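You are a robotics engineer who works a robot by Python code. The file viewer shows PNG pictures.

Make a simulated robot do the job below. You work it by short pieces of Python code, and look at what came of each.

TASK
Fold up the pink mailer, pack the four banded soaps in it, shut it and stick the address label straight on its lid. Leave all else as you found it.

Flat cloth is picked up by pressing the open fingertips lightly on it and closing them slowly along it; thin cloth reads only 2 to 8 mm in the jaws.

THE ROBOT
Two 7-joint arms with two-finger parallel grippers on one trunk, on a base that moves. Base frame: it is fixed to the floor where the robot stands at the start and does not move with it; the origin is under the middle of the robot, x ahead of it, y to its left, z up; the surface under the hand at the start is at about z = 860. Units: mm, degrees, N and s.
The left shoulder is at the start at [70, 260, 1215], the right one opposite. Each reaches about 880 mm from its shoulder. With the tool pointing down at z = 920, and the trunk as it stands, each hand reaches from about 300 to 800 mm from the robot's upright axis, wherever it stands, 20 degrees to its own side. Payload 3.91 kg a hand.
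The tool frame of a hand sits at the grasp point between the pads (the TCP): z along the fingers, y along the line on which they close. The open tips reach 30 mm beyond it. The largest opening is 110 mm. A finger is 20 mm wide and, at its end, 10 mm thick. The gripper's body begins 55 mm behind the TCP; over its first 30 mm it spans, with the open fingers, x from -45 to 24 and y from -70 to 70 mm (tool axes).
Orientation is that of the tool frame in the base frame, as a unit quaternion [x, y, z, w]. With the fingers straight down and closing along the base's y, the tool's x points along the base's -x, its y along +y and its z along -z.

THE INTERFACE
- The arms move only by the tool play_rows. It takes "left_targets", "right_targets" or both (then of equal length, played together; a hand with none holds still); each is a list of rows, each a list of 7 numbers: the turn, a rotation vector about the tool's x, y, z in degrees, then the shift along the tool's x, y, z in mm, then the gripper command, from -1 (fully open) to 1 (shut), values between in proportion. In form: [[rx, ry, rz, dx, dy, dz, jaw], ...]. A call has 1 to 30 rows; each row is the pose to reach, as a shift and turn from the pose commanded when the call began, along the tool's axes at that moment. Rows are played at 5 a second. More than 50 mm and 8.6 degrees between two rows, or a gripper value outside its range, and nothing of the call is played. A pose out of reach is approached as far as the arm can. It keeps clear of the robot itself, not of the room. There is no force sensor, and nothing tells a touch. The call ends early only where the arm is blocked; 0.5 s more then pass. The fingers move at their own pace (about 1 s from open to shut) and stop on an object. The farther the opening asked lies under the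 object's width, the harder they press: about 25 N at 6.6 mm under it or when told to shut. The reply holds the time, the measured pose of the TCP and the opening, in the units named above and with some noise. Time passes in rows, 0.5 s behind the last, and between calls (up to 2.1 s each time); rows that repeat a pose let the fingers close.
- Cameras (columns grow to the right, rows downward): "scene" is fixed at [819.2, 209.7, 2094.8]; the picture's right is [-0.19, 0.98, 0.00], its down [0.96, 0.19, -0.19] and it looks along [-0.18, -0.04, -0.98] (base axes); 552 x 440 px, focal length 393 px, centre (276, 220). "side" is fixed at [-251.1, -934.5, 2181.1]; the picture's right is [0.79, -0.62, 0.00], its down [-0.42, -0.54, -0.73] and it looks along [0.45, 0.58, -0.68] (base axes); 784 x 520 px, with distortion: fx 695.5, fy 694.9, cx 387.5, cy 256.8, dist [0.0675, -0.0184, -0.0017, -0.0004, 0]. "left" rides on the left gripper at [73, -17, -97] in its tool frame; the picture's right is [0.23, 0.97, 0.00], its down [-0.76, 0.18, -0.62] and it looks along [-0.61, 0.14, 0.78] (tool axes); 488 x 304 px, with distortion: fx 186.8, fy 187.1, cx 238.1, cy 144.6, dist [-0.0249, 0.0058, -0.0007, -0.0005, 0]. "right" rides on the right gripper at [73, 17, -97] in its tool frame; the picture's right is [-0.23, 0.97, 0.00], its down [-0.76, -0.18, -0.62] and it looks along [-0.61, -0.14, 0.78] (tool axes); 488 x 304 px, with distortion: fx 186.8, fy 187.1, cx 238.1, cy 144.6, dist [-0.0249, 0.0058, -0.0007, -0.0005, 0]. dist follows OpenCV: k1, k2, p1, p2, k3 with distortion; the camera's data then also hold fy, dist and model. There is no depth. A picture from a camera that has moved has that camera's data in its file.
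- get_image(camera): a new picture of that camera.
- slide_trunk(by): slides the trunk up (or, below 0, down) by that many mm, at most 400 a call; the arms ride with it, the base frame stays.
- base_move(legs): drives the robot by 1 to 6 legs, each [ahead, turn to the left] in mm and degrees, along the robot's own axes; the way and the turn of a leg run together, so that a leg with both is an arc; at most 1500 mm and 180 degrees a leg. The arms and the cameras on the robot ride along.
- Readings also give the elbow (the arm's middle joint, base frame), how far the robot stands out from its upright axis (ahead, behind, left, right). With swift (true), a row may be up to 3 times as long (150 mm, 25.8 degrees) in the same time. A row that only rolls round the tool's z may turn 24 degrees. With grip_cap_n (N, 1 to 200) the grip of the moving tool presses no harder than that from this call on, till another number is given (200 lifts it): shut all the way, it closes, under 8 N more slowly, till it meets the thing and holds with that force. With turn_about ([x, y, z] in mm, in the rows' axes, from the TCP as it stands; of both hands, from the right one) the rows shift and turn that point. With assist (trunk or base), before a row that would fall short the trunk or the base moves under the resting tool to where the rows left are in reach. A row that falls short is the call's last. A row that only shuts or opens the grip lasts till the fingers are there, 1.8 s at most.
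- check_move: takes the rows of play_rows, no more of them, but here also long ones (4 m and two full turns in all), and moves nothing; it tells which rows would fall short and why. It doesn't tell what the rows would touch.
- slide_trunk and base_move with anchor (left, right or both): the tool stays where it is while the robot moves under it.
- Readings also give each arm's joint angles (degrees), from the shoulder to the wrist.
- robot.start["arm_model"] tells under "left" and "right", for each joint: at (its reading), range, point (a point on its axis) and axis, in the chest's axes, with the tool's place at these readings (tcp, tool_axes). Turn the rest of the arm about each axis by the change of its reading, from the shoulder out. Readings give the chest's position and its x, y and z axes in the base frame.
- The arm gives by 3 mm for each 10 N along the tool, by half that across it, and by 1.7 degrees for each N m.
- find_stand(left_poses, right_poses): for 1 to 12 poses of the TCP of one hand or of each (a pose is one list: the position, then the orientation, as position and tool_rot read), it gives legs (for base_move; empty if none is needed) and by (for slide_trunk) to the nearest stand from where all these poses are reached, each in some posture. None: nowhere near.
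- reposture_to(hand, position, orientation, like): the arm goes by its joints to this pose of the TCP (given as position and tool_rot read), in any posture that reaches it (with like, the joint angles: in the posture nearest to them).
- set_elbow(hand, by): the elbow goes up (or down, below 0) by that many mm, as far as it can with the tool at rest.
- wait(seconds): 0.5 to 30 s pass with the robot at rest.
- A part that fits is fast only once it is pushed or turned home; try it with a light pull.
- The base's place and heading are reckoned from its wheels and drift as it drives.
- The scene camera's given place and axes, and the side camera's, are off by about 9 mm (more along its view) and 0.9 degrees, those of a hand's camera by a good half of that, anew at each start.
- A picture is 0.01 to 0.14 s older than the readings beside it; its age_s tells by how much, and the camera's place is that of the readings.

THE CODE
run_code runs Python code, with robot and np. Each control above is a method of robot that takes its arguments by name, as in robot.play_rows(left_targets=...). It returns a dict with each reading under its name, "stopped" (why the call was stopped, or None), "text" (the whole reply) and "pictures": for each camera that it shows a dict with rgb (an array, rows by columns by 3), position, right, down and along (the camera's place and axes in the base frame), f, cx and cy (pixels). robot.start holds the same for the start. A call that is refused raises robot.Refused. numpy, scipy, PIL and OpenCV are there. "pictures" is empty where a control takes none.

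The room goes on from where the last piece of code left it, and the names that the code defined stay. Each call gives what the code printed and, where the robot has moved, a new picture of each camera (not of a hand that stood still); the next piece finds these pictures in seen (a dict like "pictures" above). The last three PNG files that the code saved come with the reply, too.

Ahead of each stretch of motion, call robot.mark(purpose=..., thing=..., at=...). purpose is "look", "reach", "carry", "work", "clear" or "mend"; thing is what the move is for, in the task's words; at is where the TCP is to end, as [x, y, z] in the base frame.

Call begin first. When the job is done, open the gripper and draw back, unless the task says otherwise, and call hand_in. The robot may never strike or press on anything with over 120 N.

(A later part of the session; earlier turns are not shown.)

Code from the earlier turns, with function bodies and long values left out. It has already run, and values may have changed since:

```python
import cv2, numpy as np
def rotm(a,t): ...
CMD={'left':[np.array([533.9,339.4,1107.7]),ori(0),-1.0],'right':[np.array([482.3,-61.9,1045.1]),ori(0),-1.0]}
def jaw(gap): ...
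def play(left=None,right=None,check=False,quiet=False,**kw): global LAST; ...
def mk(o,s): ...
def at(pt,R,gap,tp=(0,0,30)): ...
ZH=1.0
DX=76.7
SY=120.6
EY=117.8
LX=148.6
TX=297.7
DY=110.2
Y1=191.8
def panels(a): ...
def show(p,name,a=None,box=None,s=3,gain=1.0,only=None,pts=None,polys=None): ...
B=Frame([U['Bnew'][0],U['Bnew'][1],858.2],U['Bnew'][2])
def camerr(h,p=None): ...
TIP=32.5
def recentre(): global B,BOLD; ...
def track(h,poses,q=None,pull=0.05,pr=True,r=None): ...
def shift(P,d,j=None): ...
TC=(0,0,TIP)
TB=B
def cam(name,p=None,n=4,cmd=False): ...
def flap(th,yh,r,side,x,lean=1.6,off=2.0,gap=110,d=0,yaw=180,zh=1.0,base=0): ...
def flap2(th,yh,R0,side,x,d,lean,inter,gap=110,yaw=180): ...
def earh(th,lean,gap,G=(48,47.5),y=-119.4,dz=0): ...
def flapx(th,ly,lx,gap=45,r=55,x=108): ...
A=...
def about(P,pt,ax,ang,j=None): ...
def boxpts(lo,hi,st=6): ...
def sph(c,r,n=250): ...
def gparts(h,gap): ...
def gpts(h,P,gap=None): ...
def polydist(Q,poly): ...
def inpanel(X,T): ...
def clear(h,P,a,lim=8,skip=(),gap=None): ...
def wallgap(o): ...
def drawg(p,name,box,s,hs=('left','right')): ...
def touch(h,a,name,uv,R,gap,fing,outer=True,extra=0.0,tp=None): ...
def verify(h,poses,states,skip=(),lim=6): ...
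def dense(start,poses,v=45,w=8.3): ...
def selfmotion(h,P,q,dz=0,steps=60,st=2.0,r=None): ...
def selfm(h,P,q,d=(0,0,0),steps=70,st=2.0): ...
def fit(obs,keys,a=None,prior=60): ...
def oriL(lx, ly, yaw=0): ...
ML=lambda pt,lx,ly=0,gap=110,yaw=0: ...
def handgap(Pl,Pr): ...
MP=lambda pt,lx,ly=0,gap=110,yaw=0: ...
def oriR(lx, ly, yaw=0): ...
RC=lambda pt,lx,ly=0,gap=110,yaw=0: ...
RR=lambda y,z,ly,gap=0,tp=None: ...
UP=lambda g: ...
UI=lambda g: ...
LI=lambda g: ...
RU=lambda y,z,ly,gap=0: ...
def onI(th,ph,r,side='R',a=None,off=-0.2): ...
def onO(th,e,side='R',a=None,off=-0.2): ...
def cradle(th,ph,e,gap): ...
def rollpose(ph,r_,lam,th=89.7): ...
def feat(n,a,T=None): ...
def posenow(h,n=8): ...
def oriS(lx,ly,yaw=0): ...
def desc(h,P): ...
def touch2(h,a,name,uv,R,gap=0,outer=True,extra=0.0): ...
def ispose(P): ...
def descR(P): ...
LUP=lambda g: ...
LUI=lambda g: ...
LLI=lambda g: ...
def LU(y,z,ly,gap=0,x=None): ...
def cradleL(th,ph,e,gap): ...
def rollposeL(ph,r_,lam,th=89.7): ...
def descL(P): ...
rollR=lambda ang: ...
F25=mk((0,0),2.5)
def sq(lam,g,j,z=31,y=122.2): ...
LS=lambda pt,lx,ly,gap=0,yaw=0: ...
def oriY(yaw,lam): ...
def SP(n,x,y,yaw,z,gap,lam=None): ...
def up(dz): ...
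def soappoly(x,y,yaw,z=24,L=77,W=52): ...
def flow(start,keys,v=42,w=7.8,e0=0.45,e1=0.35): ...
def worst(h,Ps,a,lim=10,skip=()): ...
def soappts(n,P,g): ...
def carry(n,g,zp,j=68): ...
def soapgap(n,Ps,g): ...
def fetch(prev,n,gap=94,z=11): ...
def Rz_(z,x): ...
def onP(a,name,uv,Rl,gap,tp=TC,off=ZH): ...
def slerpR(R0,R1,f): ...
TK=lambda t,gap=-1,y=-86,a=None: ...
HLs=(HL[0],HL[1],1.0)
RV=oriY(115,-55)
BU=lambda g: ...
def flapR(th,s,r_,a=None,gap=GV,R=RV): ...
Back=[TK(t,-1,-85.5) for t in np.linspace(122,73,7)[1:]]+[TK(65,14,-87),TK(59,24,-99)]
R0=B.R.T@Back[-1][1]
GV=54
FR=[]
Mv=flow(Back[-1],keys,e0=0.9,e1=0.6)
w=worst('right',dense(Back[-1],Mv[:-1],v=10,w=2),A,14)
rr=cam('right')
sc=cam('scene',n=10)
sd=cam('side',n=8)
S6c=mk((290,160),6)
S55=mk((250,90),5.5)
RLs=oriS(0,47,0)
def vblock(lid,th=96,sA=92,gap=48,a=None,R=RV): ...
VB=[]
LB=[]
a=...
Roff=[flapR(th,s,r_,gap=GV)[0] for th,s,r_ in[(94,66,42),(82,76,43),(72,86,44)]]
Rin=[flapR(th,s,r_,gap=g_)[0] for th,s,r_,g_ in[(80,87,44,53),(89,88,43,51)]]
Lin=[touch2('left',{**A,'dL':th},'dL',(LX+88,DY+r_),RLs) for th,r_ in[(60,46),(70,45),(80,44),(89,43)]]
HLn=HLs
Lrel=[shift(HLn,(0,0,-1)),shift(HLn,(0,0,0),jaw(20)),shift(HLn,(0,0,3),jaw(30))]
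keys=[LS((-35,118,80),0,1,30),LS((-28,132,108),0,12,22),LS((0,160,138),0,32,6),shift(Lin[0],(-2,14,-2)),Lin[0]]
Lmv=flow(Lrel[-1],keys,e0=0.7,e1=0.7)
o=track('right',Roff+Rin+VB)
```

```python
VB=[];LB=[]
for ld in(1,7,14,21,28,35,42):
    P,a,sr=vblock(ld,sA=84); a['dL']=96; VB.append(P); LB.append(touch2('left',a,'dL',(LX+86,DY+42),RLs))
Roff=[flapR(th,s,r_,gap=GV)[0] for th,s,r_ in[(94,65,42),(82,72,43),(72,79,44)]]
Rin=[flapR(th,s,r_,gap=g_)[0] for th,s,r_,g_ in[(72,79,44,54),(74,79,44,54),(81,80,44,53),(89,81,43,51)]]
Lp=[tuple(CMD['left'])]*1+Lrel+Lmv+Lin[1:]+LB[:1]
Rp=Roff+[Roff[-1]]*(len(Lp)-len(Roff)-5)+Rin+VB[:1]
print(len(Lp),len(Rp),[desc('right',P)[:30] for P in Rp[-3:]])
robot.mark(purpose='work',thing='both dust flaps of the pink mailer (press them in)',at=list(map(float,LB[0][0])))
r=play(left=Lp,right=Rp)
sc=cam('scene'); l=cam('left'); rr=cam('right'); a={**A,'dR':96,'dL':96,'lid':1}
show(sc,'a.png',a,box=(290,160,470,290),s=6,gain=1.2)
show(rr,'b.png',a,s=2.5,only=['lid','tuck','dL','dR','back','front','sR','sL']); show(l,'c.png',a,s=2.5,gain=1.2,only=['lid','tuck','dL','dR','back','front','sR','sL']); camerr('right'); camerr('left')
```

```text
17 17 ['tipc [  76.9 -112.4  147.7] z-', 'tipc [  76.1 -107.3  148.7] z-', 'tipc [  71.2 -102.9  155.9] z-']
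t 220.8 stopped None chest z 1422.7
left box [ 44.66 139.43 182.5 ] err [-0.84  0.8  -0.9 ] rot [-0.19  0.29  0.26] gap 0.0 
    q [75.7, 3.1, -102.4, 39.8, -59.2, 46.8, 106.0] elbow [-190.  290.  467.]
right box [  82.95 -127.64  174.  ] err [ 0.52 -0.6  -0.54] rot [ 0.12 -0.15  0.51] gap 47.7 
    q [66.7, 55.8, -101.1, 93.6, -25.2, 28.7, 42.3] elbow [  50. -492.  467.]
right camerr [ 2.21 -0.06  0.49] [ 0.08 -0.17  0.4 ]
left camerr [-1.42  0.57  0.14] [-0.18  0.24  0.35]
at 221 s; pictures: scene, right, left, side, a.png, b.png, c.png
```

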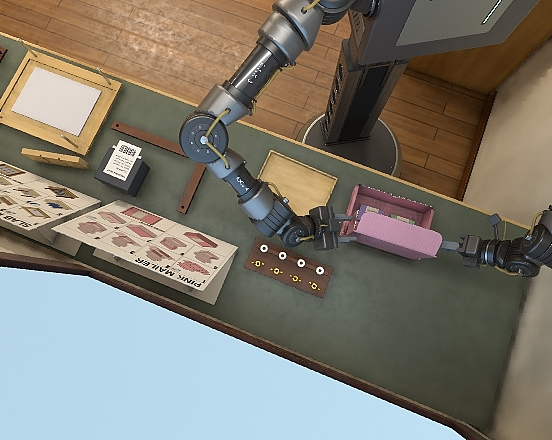

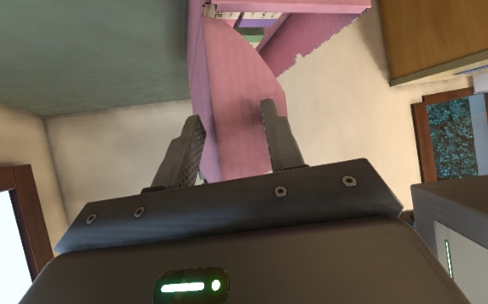

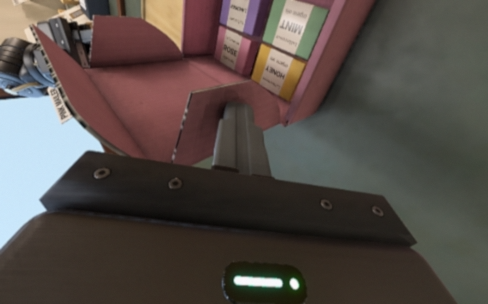

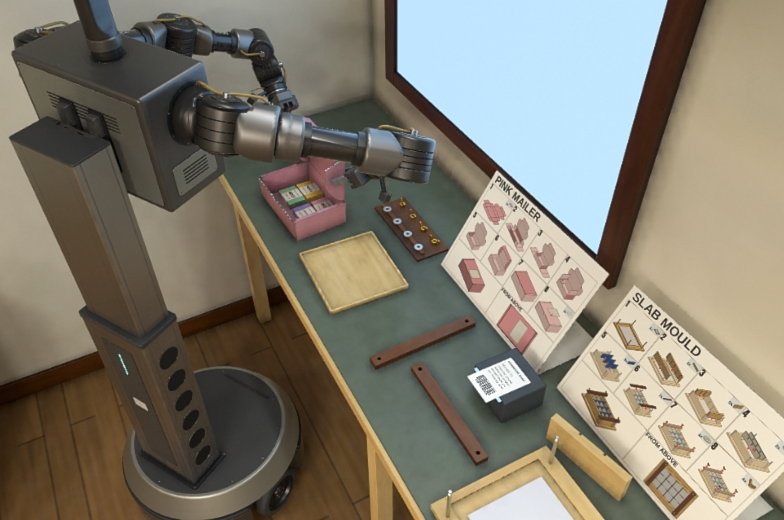

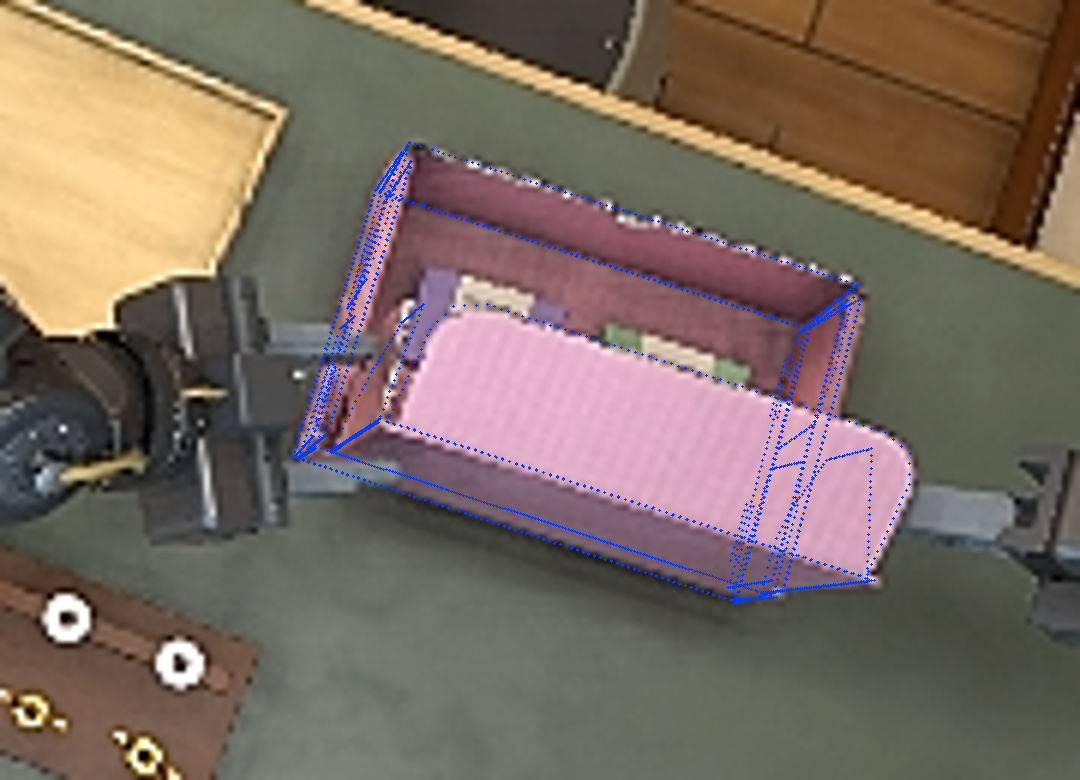

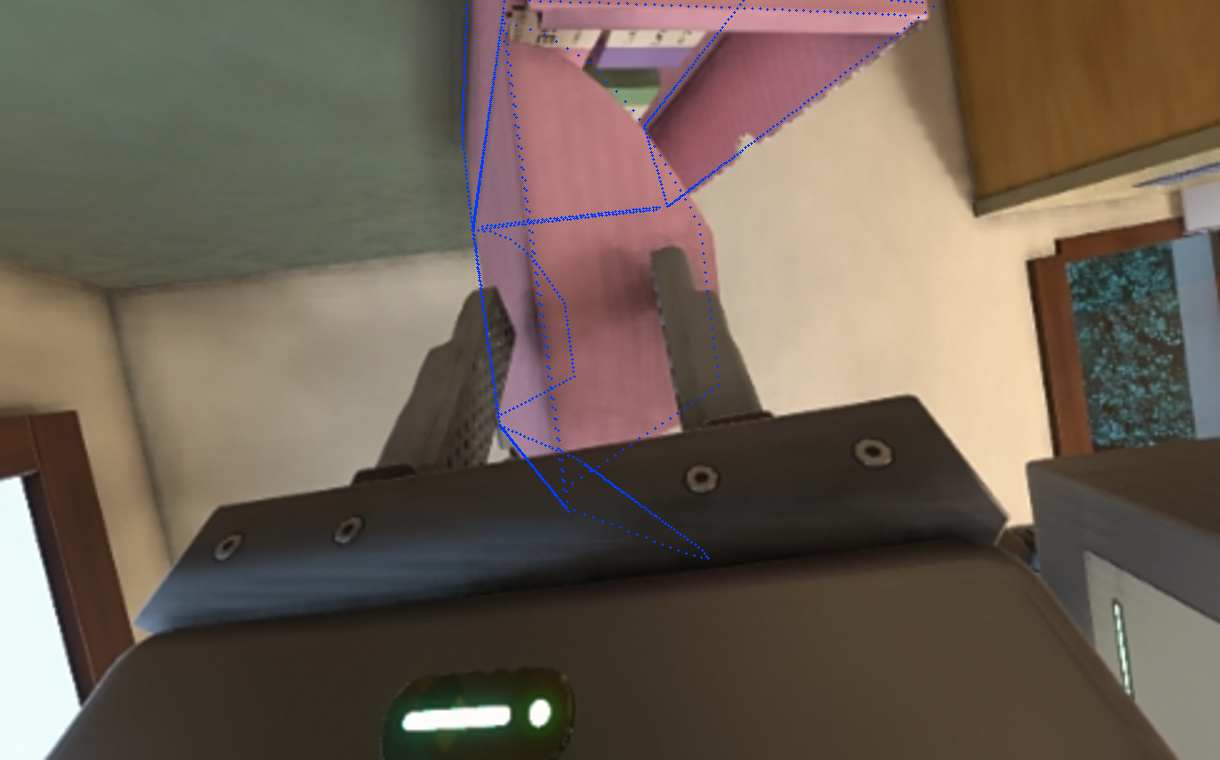

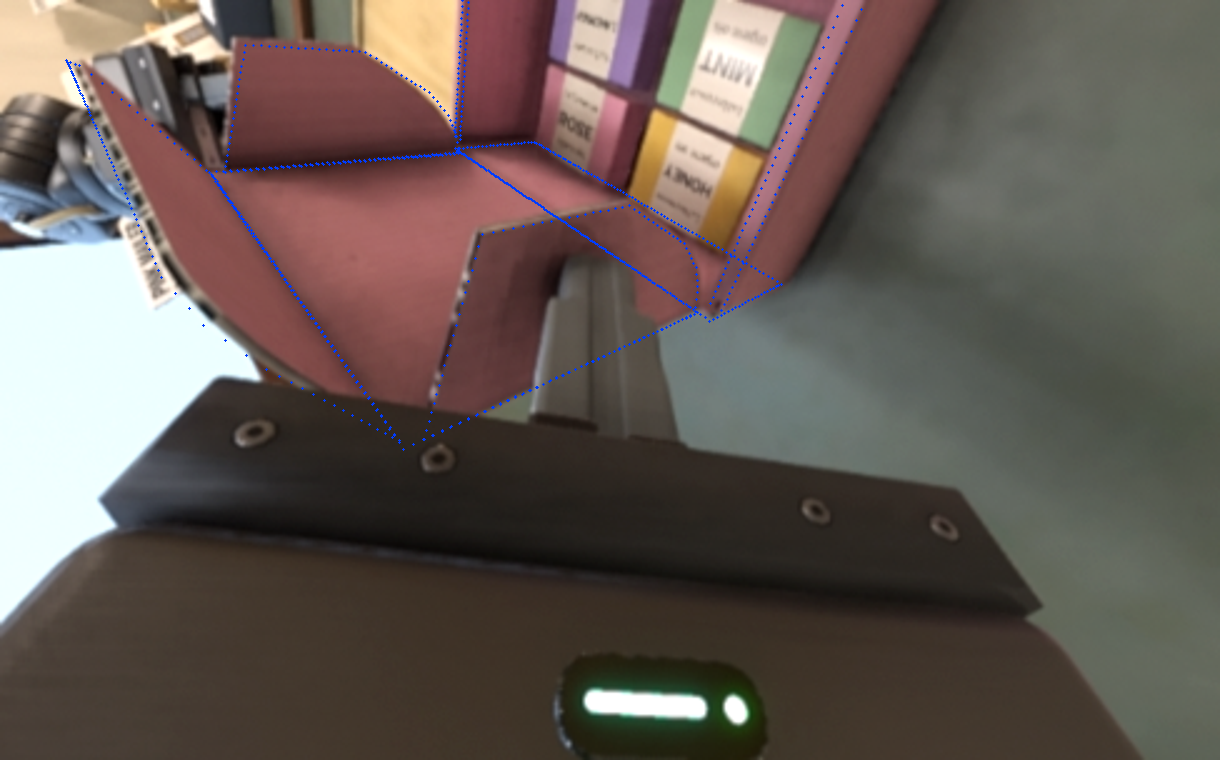

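```python
sc=cam('scene',n=12); l=cam('left',n=6); rr=cam('right',n=6)
a={**A,'dR':93,'dL':98,'lid':0.5}
obs=[(sc,{('lid',TX,DY):S6c(877,583),('lid',TX,-DY):S6c(385,422),('dR',268.5,-171.5):S6c(408,300),('oL',-77.3,Y1):S6c(862,291)}),
     (l,{('dR',268.5,-171.5):F25(236,38),('dR',212,-171.5):F25(362,48),('dL',212,171.5):F25(478,231),('dL',174,151):F25(628,200),('oL',77.3,SY):F25(787,283)}),
     (rr,{('dR',212,-171.5):F25(712,230),('oR',-77.3,-Y1):F25(928,15)})]
a=fit(obs,['x','y','yaw','lid','dL','dR'],a)
show(sc,'a.png',a,box=(335,175,455,270),s=9,gain=1.2,only=['lid','tuck','dL','dR','back','front','sR','sL','oL','oR'])
```

```text
{'x': -9.1, 'y': -1.4, 'yaw': -1.1, 'lid': -3.3, 'dL': 152.9, 'dR': 98.8} res [-2.3  0.6 -2.2 -0.9  3.2  0.   0.3 -0.8 -0.   1.2 -1.8 -3.4 19.5 -2.4 -4.9 17.  -0.8 -3.5  0.4  1.8  7.7 -3.7]
at 221 s; pictures: a.png
```

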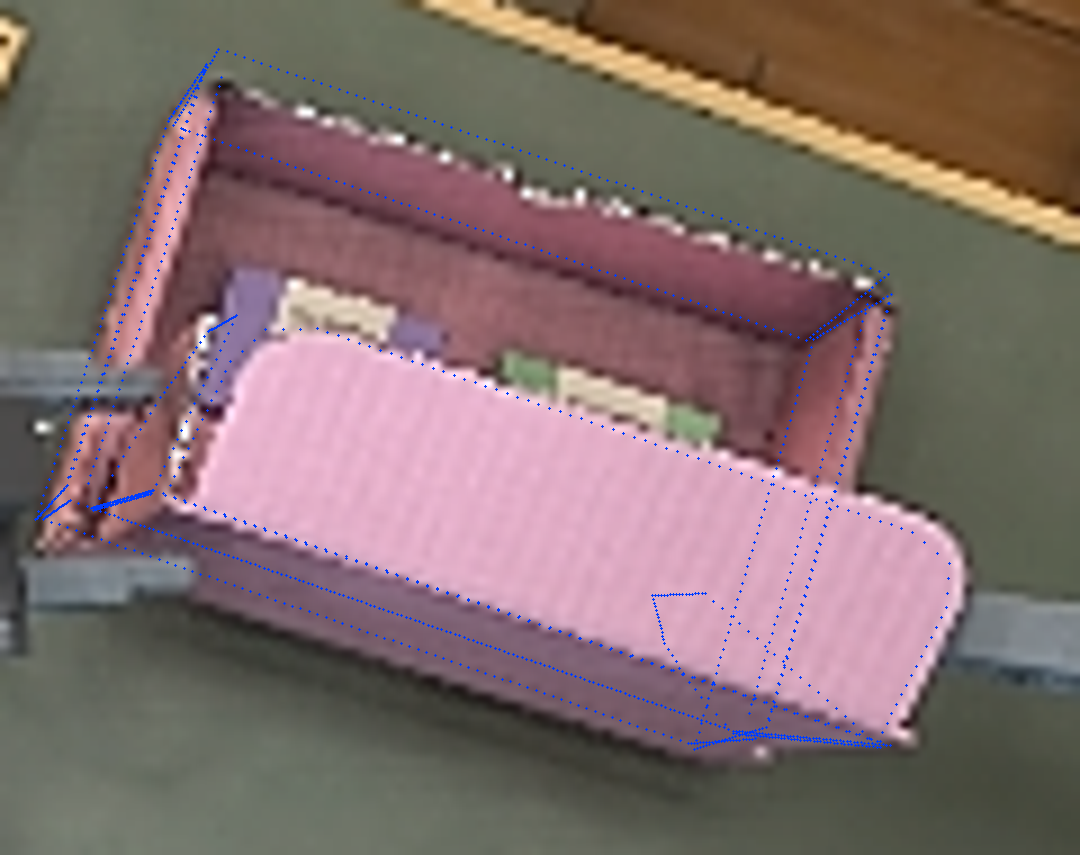

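```python
a={**A,'dR':93,'dL':98,'lid':0.5}
obs=[(sc,{('lid',TX,DY):S6c(877,583),('lid',TX,-DY):S6c(385,422),('dR',268.5,-171.5):S6c(408,300),('oL',-77.3,Y1):S6c(862,291)}),
     (l,{('dR',268.5,-171.5):F25(236,38),('dR',212,-171.5):F25(362,48),('dL',268.5,171.5,0):F25(478,233),('dL',212,171.5,0):F25(628,203),('oL',77.3,SY,0):F25(787,283)}),
     (rr,{('dR',212,-171.5,0):F25(712,230)})]
a=fit(obs,['x','y','yaw','lid','dL','dR'],a)
show(sc,'a.png',a,box=(335,175,455,270),s=9,gain=1.2,only=['lid','tuck','dL','dR','back','front','sR','sL','oL','oR'])
show(rr,'b.png',a,box=(160,0,400,200),s=4.5,only=['lid','dR','back','front','sR','oR'])
```

```text
{'x': -3.8, 'y': 0.3, 'yaw': -0.1, 'lid': -0.6, 'dL': 97.3, 'dR': 93.3} res [-0.5 -0.3 -0.9 -0.4  1.8 -0.   0.1  0.2  1.3  1.3 -1.  -1.1 -0.1  0.8 -0.1 -0.8  0.9  0.1 -0.  -2.2]
at 221 s; pictures: a.png, b.png
```

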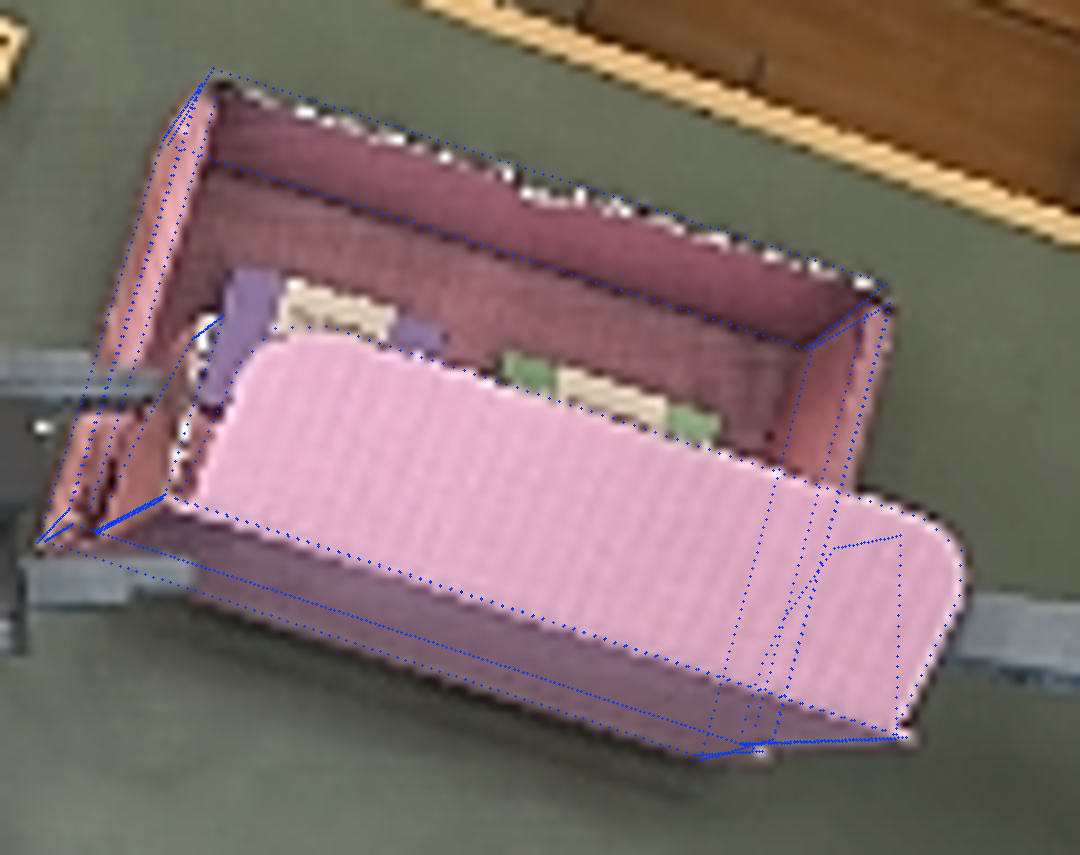

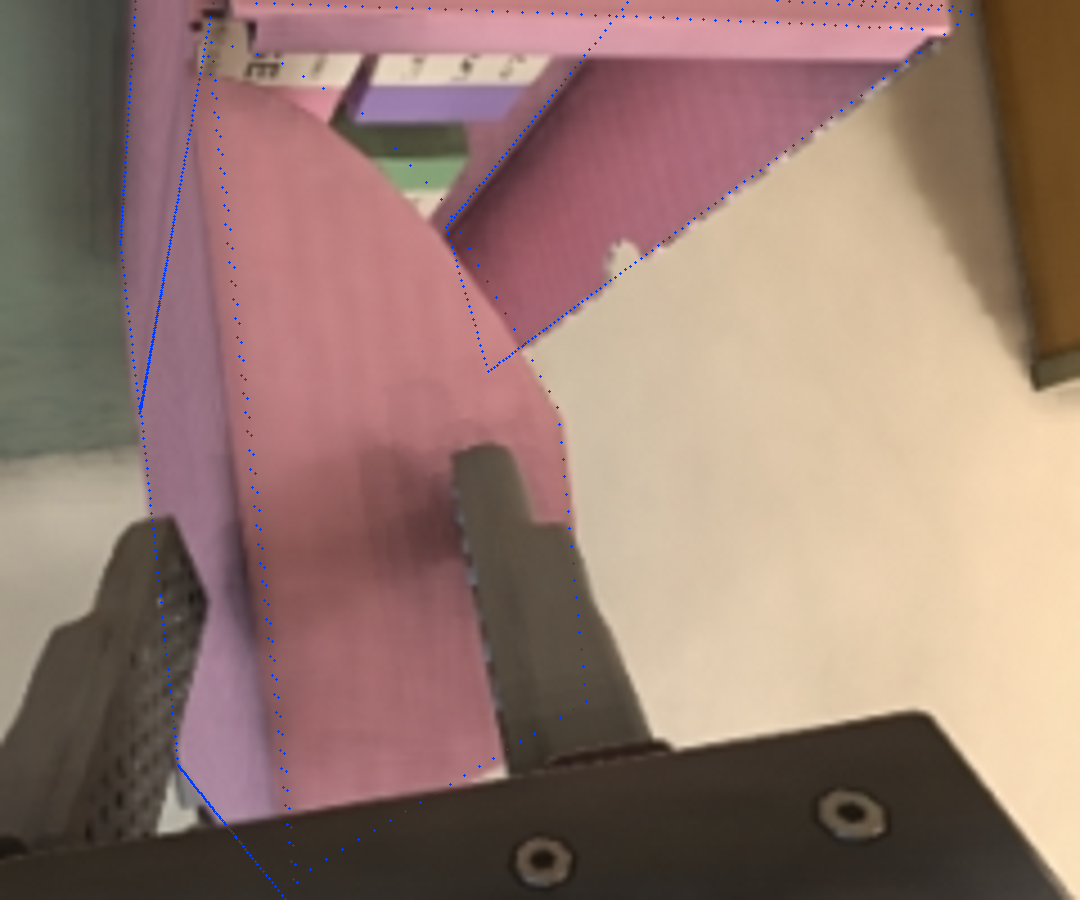

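```python
A.update(y=1.2)
Rp=[shift(P,(0,d,0)) for P,d in zip(VB[1:],(2.5,3.2,3.2,3,2.6,2.2))]
robot.mark(purpose='work',thing='lid of the pink mailer (lower it, dust flaps inside)',at=list(map(float,Rp[-1][0])))
r=play(left=[shift(P,(0,0.3,0)) for P in LB[1:]],right=Rp)
sc=cam('scene'); l=cam('left'); rr=cam('right'); a={**A,'dR':96,'dL':96,'lid':42}
ON=['lid','tuck','dL','dR','back','front','sR','sL']
show(sc,'a.png',a,box=(290,160,470,290),s=6,gain=1.2,only=ON)
show(rr,'b.png',a,s=2.5,only=ON); show(l,'c.png',a,s=2.5,gain=1.2,only=ON); camerr('right'); camerr('left')
```

```text
t 222.5 stopped None chest z 1422.7
left box [ -5.1  139.39 136.6 ] err [-1.57  0.21 -0.73] rot [-0.19  0.29  0.26] gap 0.0 
    q [68.5, 11.8, -94.8, 53.8, -58.4, 34.4, 105.9] elbow [-233.  333.  424.]
right box [  25.41 -126.95  164.  ] err [ 1.71 -0.54  0.86] rot [ 0.1  -0.08  0.37] gap 48.1 
    q [61.9, 58.1, -100.6, 103.7, -21.9, 19.7, 42.6] elbow [  38. -510.  451.]
right camerr [ 1.84 -0.68  0.69] [ 0.18 -0.19  0.28]
left camerr [-1.49  1.22  0.04] [-0.1   0.32  0.29]
at 223 s; pictures: scene, right, left, side, a.png, b.png, c.png
```

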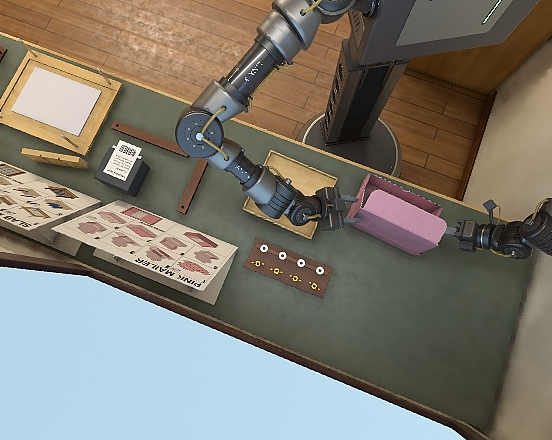

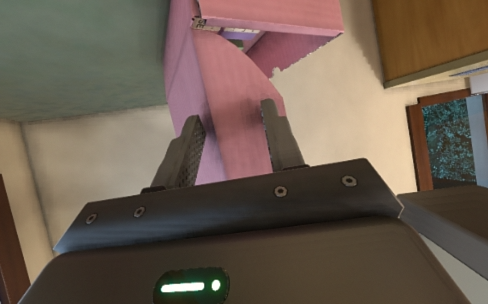

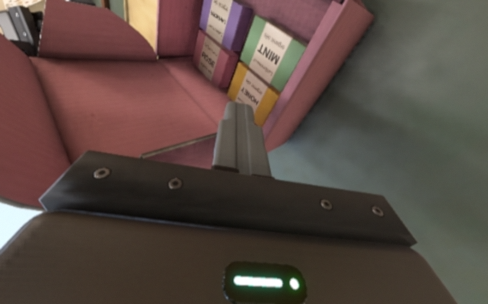

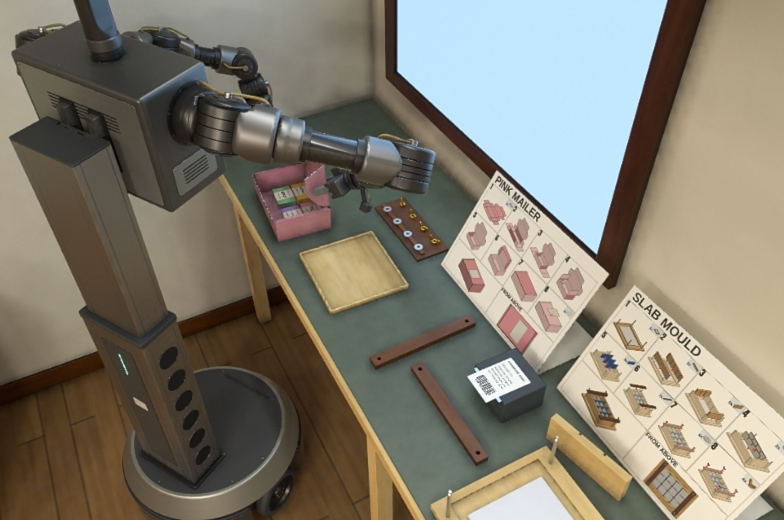

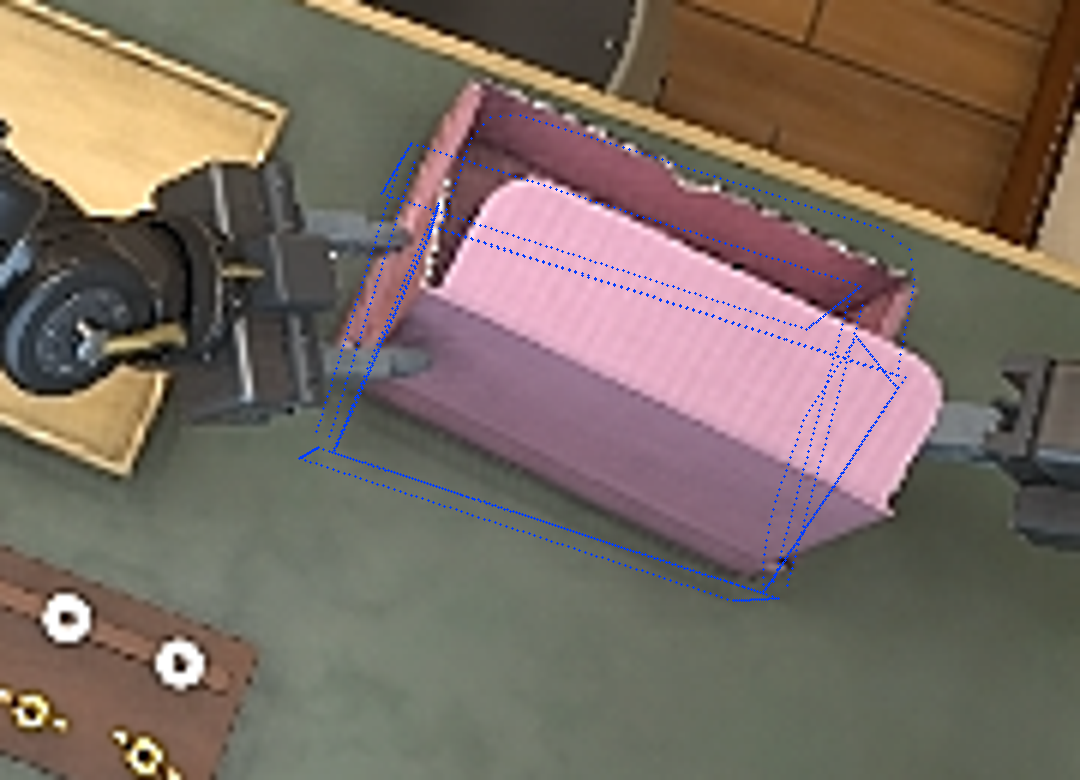

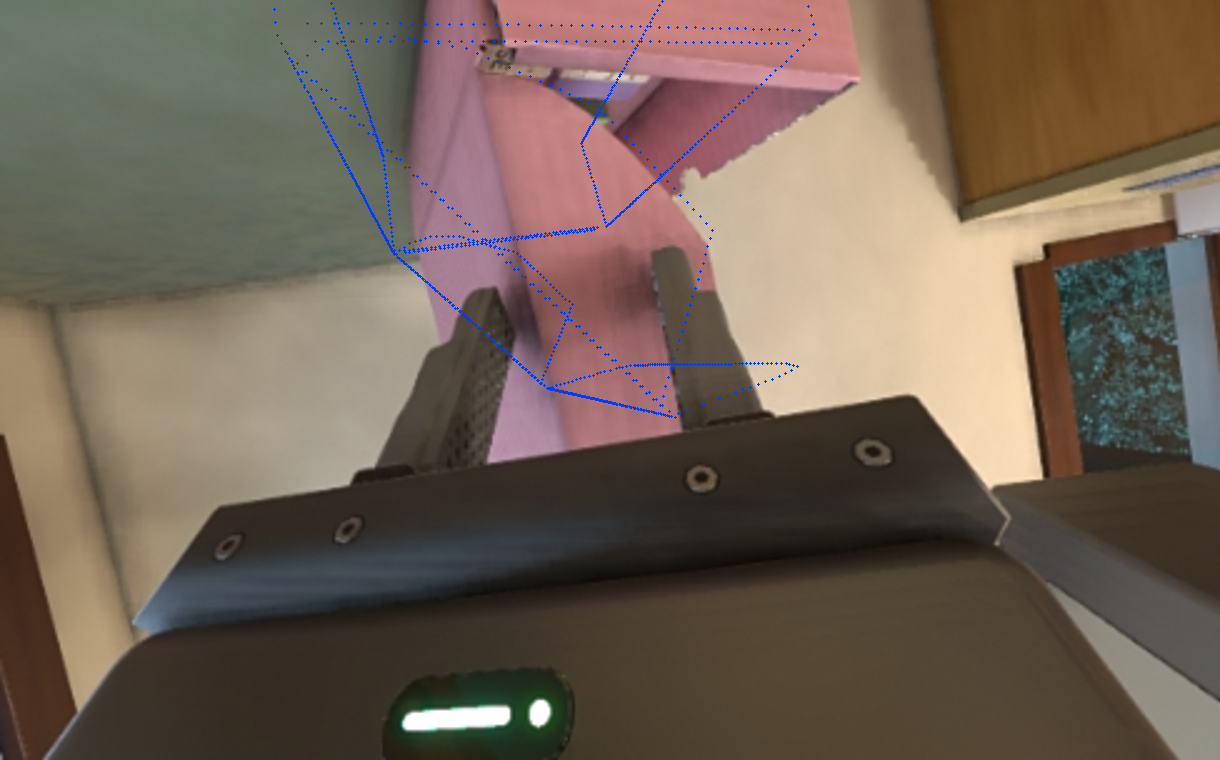

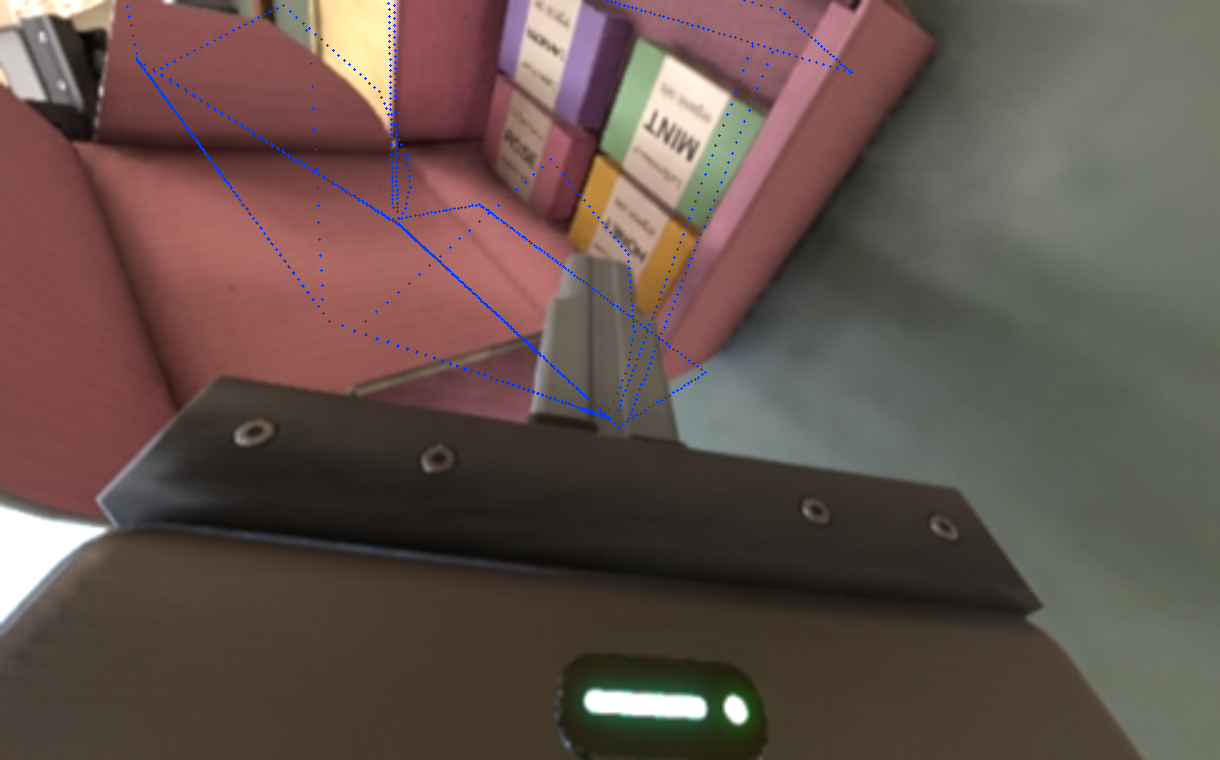

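```python
sc=cam('scene',n=12); l=cam('left',n=6); rr=cam('right',n=6); sd=cam('side',n=10)
show(sc,'a.png',None,box=(335,160,465,270),s=8,gain=1.2)
show(sd,'b.png',None,box=(240,140,360,250),s=8,gain=1.2)
show(l,'c.png',None,box=(0,0,400,220),s=3,gain=1.3)
```

```text
at 223 s; pictures: a.png, b.png, c.png
```

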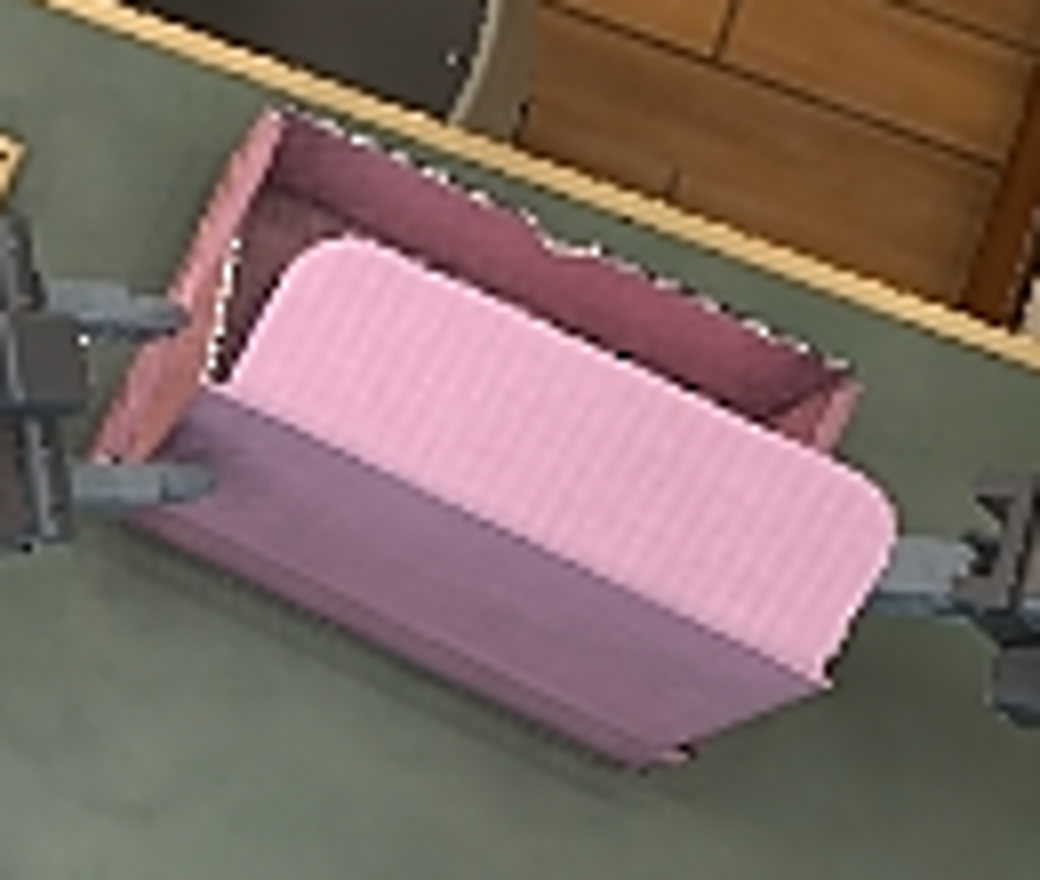

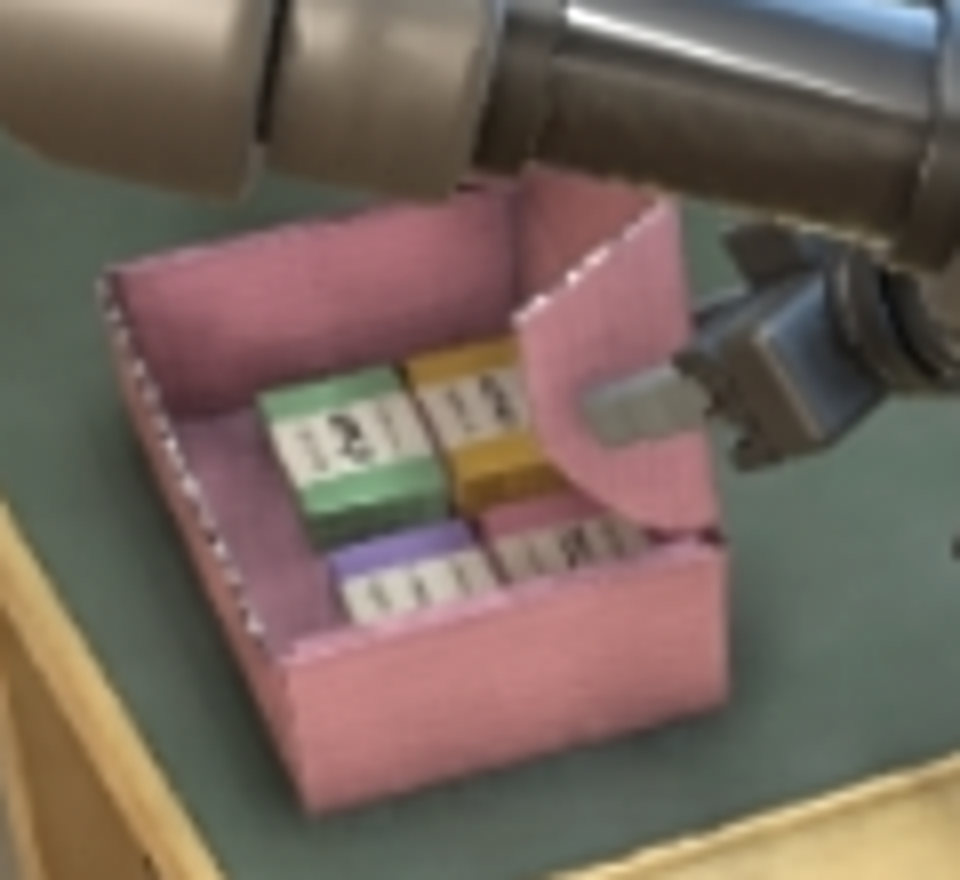

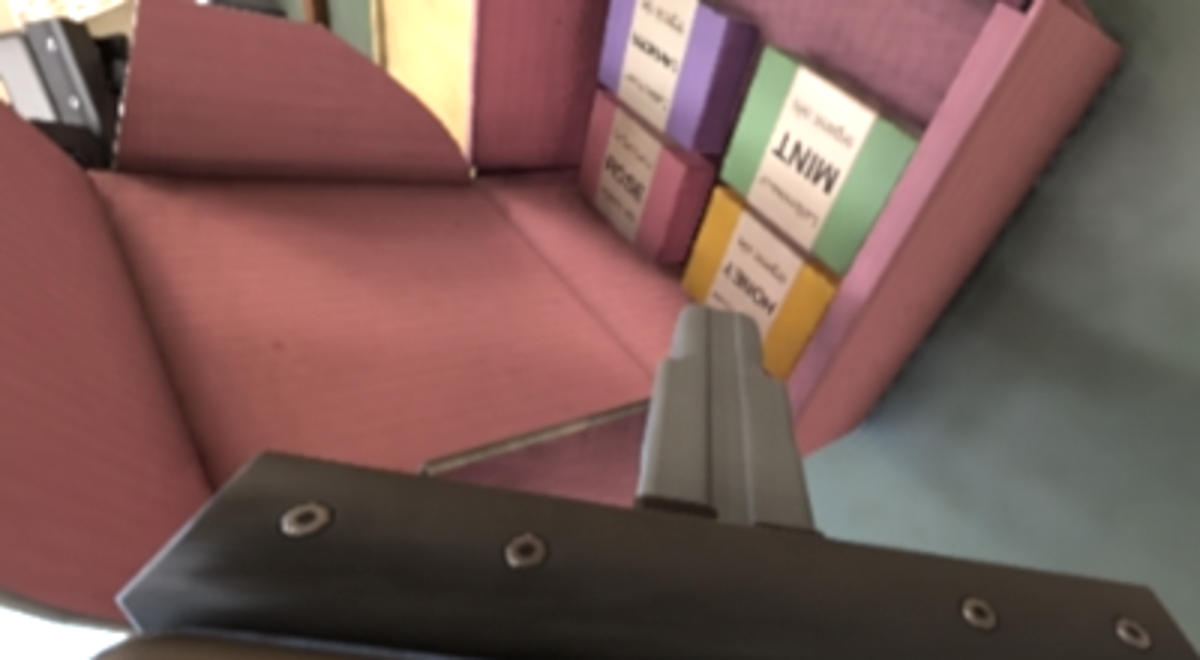

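```python
Sa=mk((335,160),8); Sb=mk((240,140),8); F3_=mk((0,0),3)
a={**A,'x':-30,'y':15,'yaw':-8,'lid':12,'dR':95,'dL':75}
obs=[(sc,{('lid',TX,DY):Sa(828,686),('lid',TX,-DY):Sa(208,385),('dR',268.5,-171.5):Sa(236,240),('front',-147,EY):Sa(848,366),('front',-147,-EY):Sa(280,110),('tuck',363.5,-86):Sa(350,235),('back',DX,EY,0):Sa(640,770)}),
     (sd,{('oR',-77.3,-SY,0):Sb(310,815),('oR',77.3,-SY,0):Sb(730,700),('dR',268.5,-171.5):Sb(518,318),('front',-147,EY):Sb(103,277),('oR',77.3,-Y1,0):Sb(728,545)}),
     (l,{('oL',-77.3,SY,0):F3_(1122,47),('oL',77.3,SY,0):F3_(866,422),('dL',268.5,171.5):F3_(422,468),('dR',212,-171.5):F3_(322,25),('lid',TX,-106.5):F3_(88,172),('lid',LX,-DY):F3_(472,178)}),
     (rr,{('dR',212,-171.5,0):F25(710,245),('oR',-77.3,-Y1,0):F25(860,75)})]
a=fit(obs,['x','y','yaw','lid','back','dL','dR','tuck','front'],a)
show(sc,'a.png',a,box=(335,160,465,270),s=8,gain=1.2,only=ON)
show(l,'c.png',a,box=(0,0,400,220),s=3,gain=1.3,only=ON+['oL'])
for h in('left','right'):
    pn,Rn=posenow(h); print(h,clear(h,(pn,Rn,CMD[h][2]),a,lim=15))
```

```text
{'x': -31.6, 'y': 11.6, 'yaw': -7.8, 'lid': 0.6, 'back': 89.7, 'dL': 83.2, 'dR': 82.1, 'tuck': 88.4, 'front': 86.4} res [ 0.5 -1.2 -0.  -0.5  0.6 -0.4 -0.1  0.5 -0.5 -0.6  0.7  0.6 -2.  -0.8  0.8  0.6  0.3  0.8 -0.2 -0.4  0.1  0.8 -1.1  1.   1.8  0.7 -1.2  1.3 -0.1  0.   0.6
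 -1.4  0.2  2.2  1.6 -0.3 -0.5 -1.7  0.7 -2.7]
left ['f+/dL:2', 'f-/dL:0']
right ['f+/dR:0', 'f-/lid:0', 'f-/dR:12']
at 223 s; pictures: a.png, c.png
```

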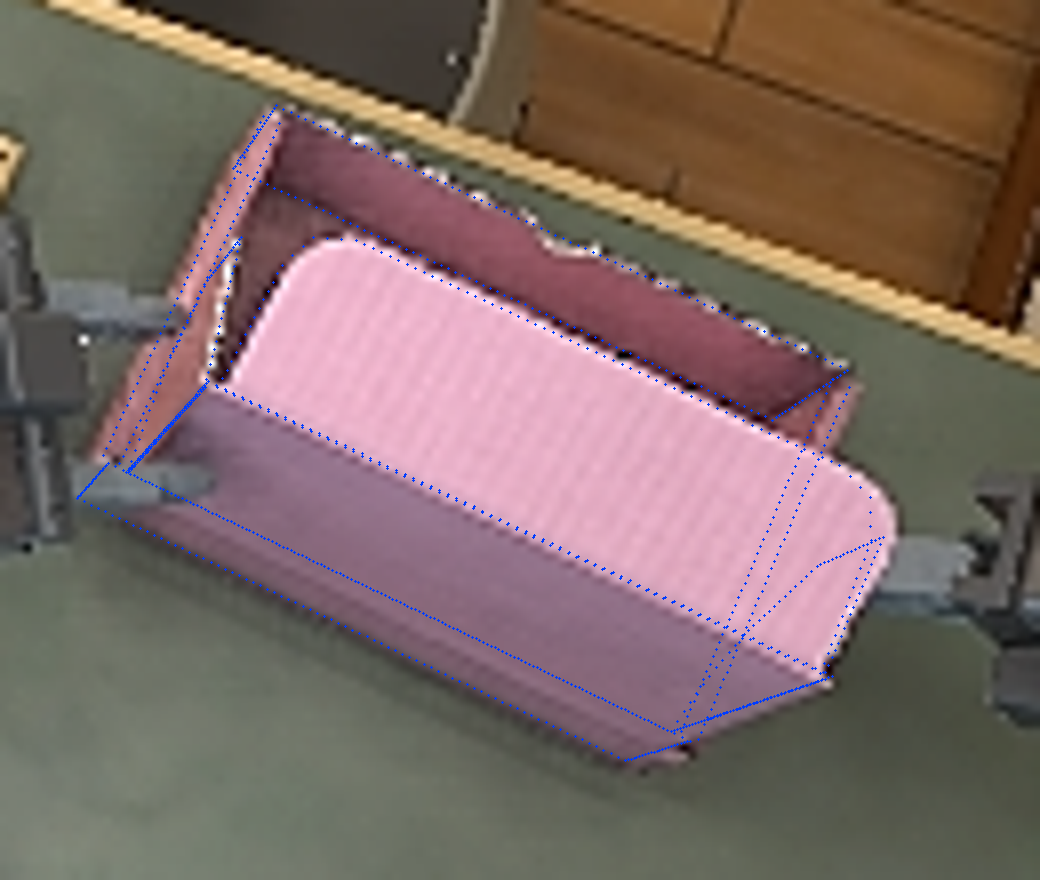

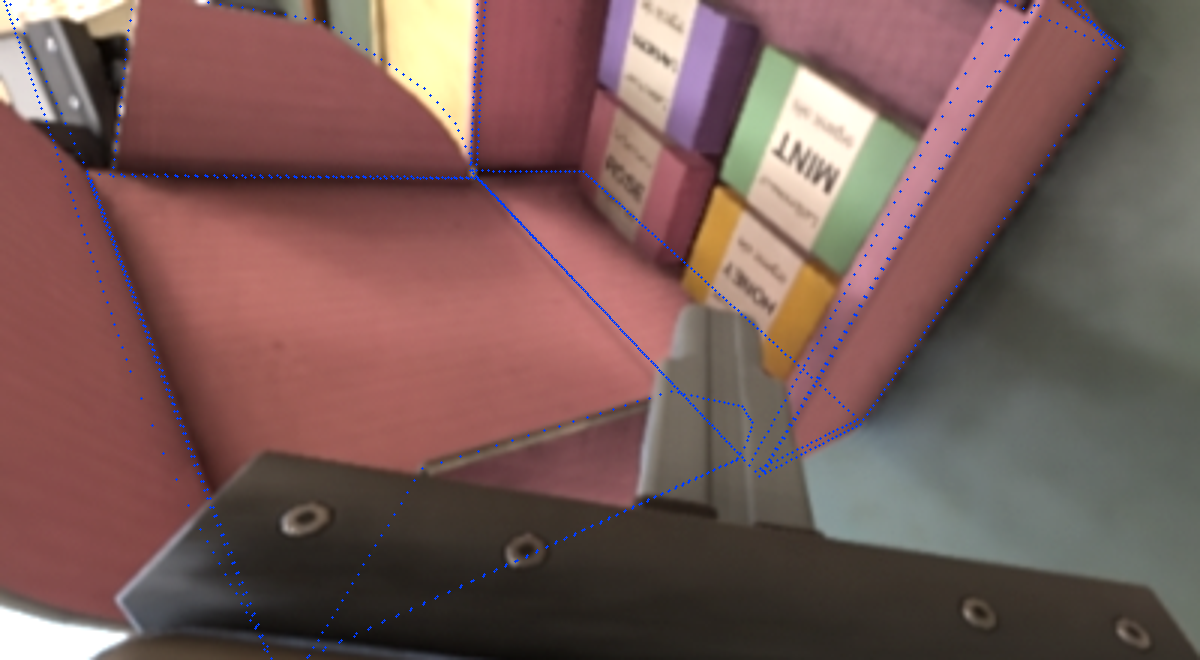

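```python
obs[0][1].pop(('tuck',363.5,-86))
a=fit(obs,['x','y','yaw','lid','back','dL','dR','front'],{**a,'tuck':57})
A.update(a); recentre(); print(A, TB.l(B.w((0,0,0))), B.ang-TB.ang)
for h in('left','right'): print(h,desc(h,CMD[h]))
print('table edge',[np.round(B.l(TB.w((-207,y,0)))) for y in(-250,-100,50)])
def PinL(y,gap,lean=42,s=95,r_=35,yaw=2.5,back=0):
    T=panels({**A,'lid':0})[0]['lid']; X=(T@np.array([LX+s,0,ZH+r_,1]))[:3]; X[1]=y
    R=rotm([0,0,1],np.radians(yaw))@oriL(lean,0,0)
    return at(X-back*R[:,2],R,gap,TC)
CL=tuple(CMD['left']); Rl0=B.R.T@CL[1]; St=PinL(131,44); Rl1=B.R.T@St[1]
tp0=B.l(CL[0]+CL[1]@np.array(TC)); print(tp0)
keys=[at(tp0+(-6,18,4),slerpR(Rl0,Rl1,0.08),0,TC),at(tp0+(-20,36,28),slerpR(Rl0,Rl1,0.35),16,TC),at((-16,141,186),slerpR(Rl0,Rl1,0.75),38,TC),PinL(132,44,back=42),St]
Mv=flow(CL,keys); aa={**A,'dL':62}
print(len(Mv)); 
for P in Mv: print(desc('left',P)[:30],clear('left',P,aa,lim=12))
Cl=[shift(PinL(y,g_),(dx,0,0)) for y,g_,dx in[(126,34,2),(120,26,0),(114,16,-2),(110,8,-3),(108.6,-1,-3.5)]]
hinge=lambda a=None:(panels(a or A)[0]['lid']@np.array([LX,0,ZH,1]))[:3]
print(hinge())
Lw=[]
for ld,sl in[(5,0),(12,0),(20,0),(28,1),(35,4),(42,8),(48,12)]:
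    P=about(Cl[-1],hinge(),(0,-1,0),ld); c=B.l(P[0]+P[1]@np.array((0,0,18.))); P=about(P,c,(0,1,0),sl); Lw.append(P)
    print(ld,desc('left',P)[:60],clear('left',P,{**A,'lid':ld,'dL':92.5,'dR':93},lim=25))
o=track('left',Mv+Cl+Lw); print(wallgap(o),np.round(o[-1][2][4:]))
```

```text
{'x': -31.6, 'y': 11.7, 'yaw': -7.8, 'lid': 0.6, 'back': 89.7, 'dL': 83.3, 'dR': 82.0, 'front': 86.4} res [ 0.6 -1.2  0.  -0.5  0.6 -0.4 -0.1  0.5 -0.5 -0.6 -2.  -0.8  0.8  0.5  0.3  0.7 -0.2 -0.4  0.1  0.8 -1.2  1.   1.9  0.7 -1.2  1.4 -0.1  0.1  0.6 -1.4  0.2
  2.2  1.6 -0.3 -0.5 -1.6  0.6 -2.6]
{'front': 86.39363185342303, 'back': 89.69310000811586, 'lid': 0.5836795234594327, 'tuck': 57, 'eFR': 90, 'eFL': 90, 'eBR': 90, 'eBL': 90, 'dR': 81.98749705127427, 'dL': 83.284948349032, 'oR': 90, 'oL': 90, 'iR': 180, 'iL': 180, 'x': 0, 'y': 0, 'yaw': 0} [ -71.91 -102.1     0.  ] -5.23736976227009
left tipc [ 13.8 106.6 115.2] z-axis [ 0.1  -0.72 -0.68] y-axis [-0.09  0.68 -0.73] gap 0
right tipc [  59.1 -106.9  144.5] z-axis [-0.44  0.69 -0.57] y-axis [-0.84 -0.54  0.  ] gap 48
table edge [array([-121., -160.,    0.]), array([-135.,  -10.,    0.]), array([-148.,  139.,    0.])]
[ 13.75 106.59 115.16]
12
tipc [  9.7 119.2 117.4] z-axi ['f+/dL:6', 'f-/dL:6']
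tipc [  4.4 131.  123.6] z-axi ['f+/dL:11', 'f-/dL:10']
tipc [ -1.9 139.3 133.4] z-axi []
tipc [ -6.6 142.7 144.1] z-axi []
tipc [-10.8 142.9 156.3] z-axi []
tipc [-14.9 142.2 169.4] z-axi []
tipc [-16.8 141.3 181. ] z-axi []
tipc [-13.5 140.3 189.1] z-axi []
tipc [  0.1 135.3 196.4] z-axi []
tipc [ 16.6 130.4 198.8] z-axi []
tipc [ 32.9 130.2 181.2] z-axi ['f+/dL:11']
tipc [ 42.6 131.  168.1] z-axi ['f+/dL:12']
[77.09  0.   72.9 ]
5 tipc [ 30.9 108.6 164.4] z-axis [ 0.73  0.03 -0.68] y-axis [ ['body/tuck:24', 'motor/tuck:12', 'f+/dL:0', 'f-/dL:0']
12 tipc [ 20.1 108.6 158.1] z-axis [ 0.81  0.03 -0.59] y-axis [ ['body/tuck:24', 'motor/tuck:12', 'f+/dL:0', 'f-/dL:0']
20 tipc [  8.8 108.6 149.4] z-axis [ 0.88  0.03 -0.47] y-axis [ ['body/tuck:24', 'motor/tuck:12', 'f+/dL:0', 'f-/dL:0']
28 tipc [ -1.2 108.6 138.9] z-axis [ 0.93  0.03 -0.36] y-axis [ ['body/tuck:22', 'motor/tuck:11', 'f+/dL:0', 'f-/dL:0']
35 tipc [ -8.9 108.6 128.1] z-axis [ 0.96  0.03 -0.29] y-axis [ ['body/tuck:18', 'motor/tuck:8', 'f+/dL:0', 'f-/dL:0']
42 tipc [-15.2 108.6 116.2] z-axis [ 0.97  0.03 -0.24] y-axis [ ['body/tuck:13', 'motor/tuck:5', 'f+/dL:0', 'f-/dL:0']
48 tipc [-19.4 108.6 105.3] z-axis [ 0.98  0.03 -0.21] y-axis [ ['body/tuck:8', 'motor/tuck:2', 'f+/dL:0', 'f+/oL:23', 'f+/sL:21', 'f+/iL:23', 'c+/tuck:25', 'f-/tuck:24', 'f-/dL:0', 'f-/sL:22', 'f-/iL:24', 'c-/tuck:20']
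left maxerr 0.0 min margin [101.  38.  33.  29.  26.  57.  48.] end q [  36.   26. -111.   96.   57.  -23.   41.] elbow [-419.  281.  274.] max elbow y 372
[6, 119, 150] [[-312.  119.  143.]
 [-237.  102.  152.]
 [-183.  104.  140.]]
at 223 s; pictures: none, as the robot has not moved
```

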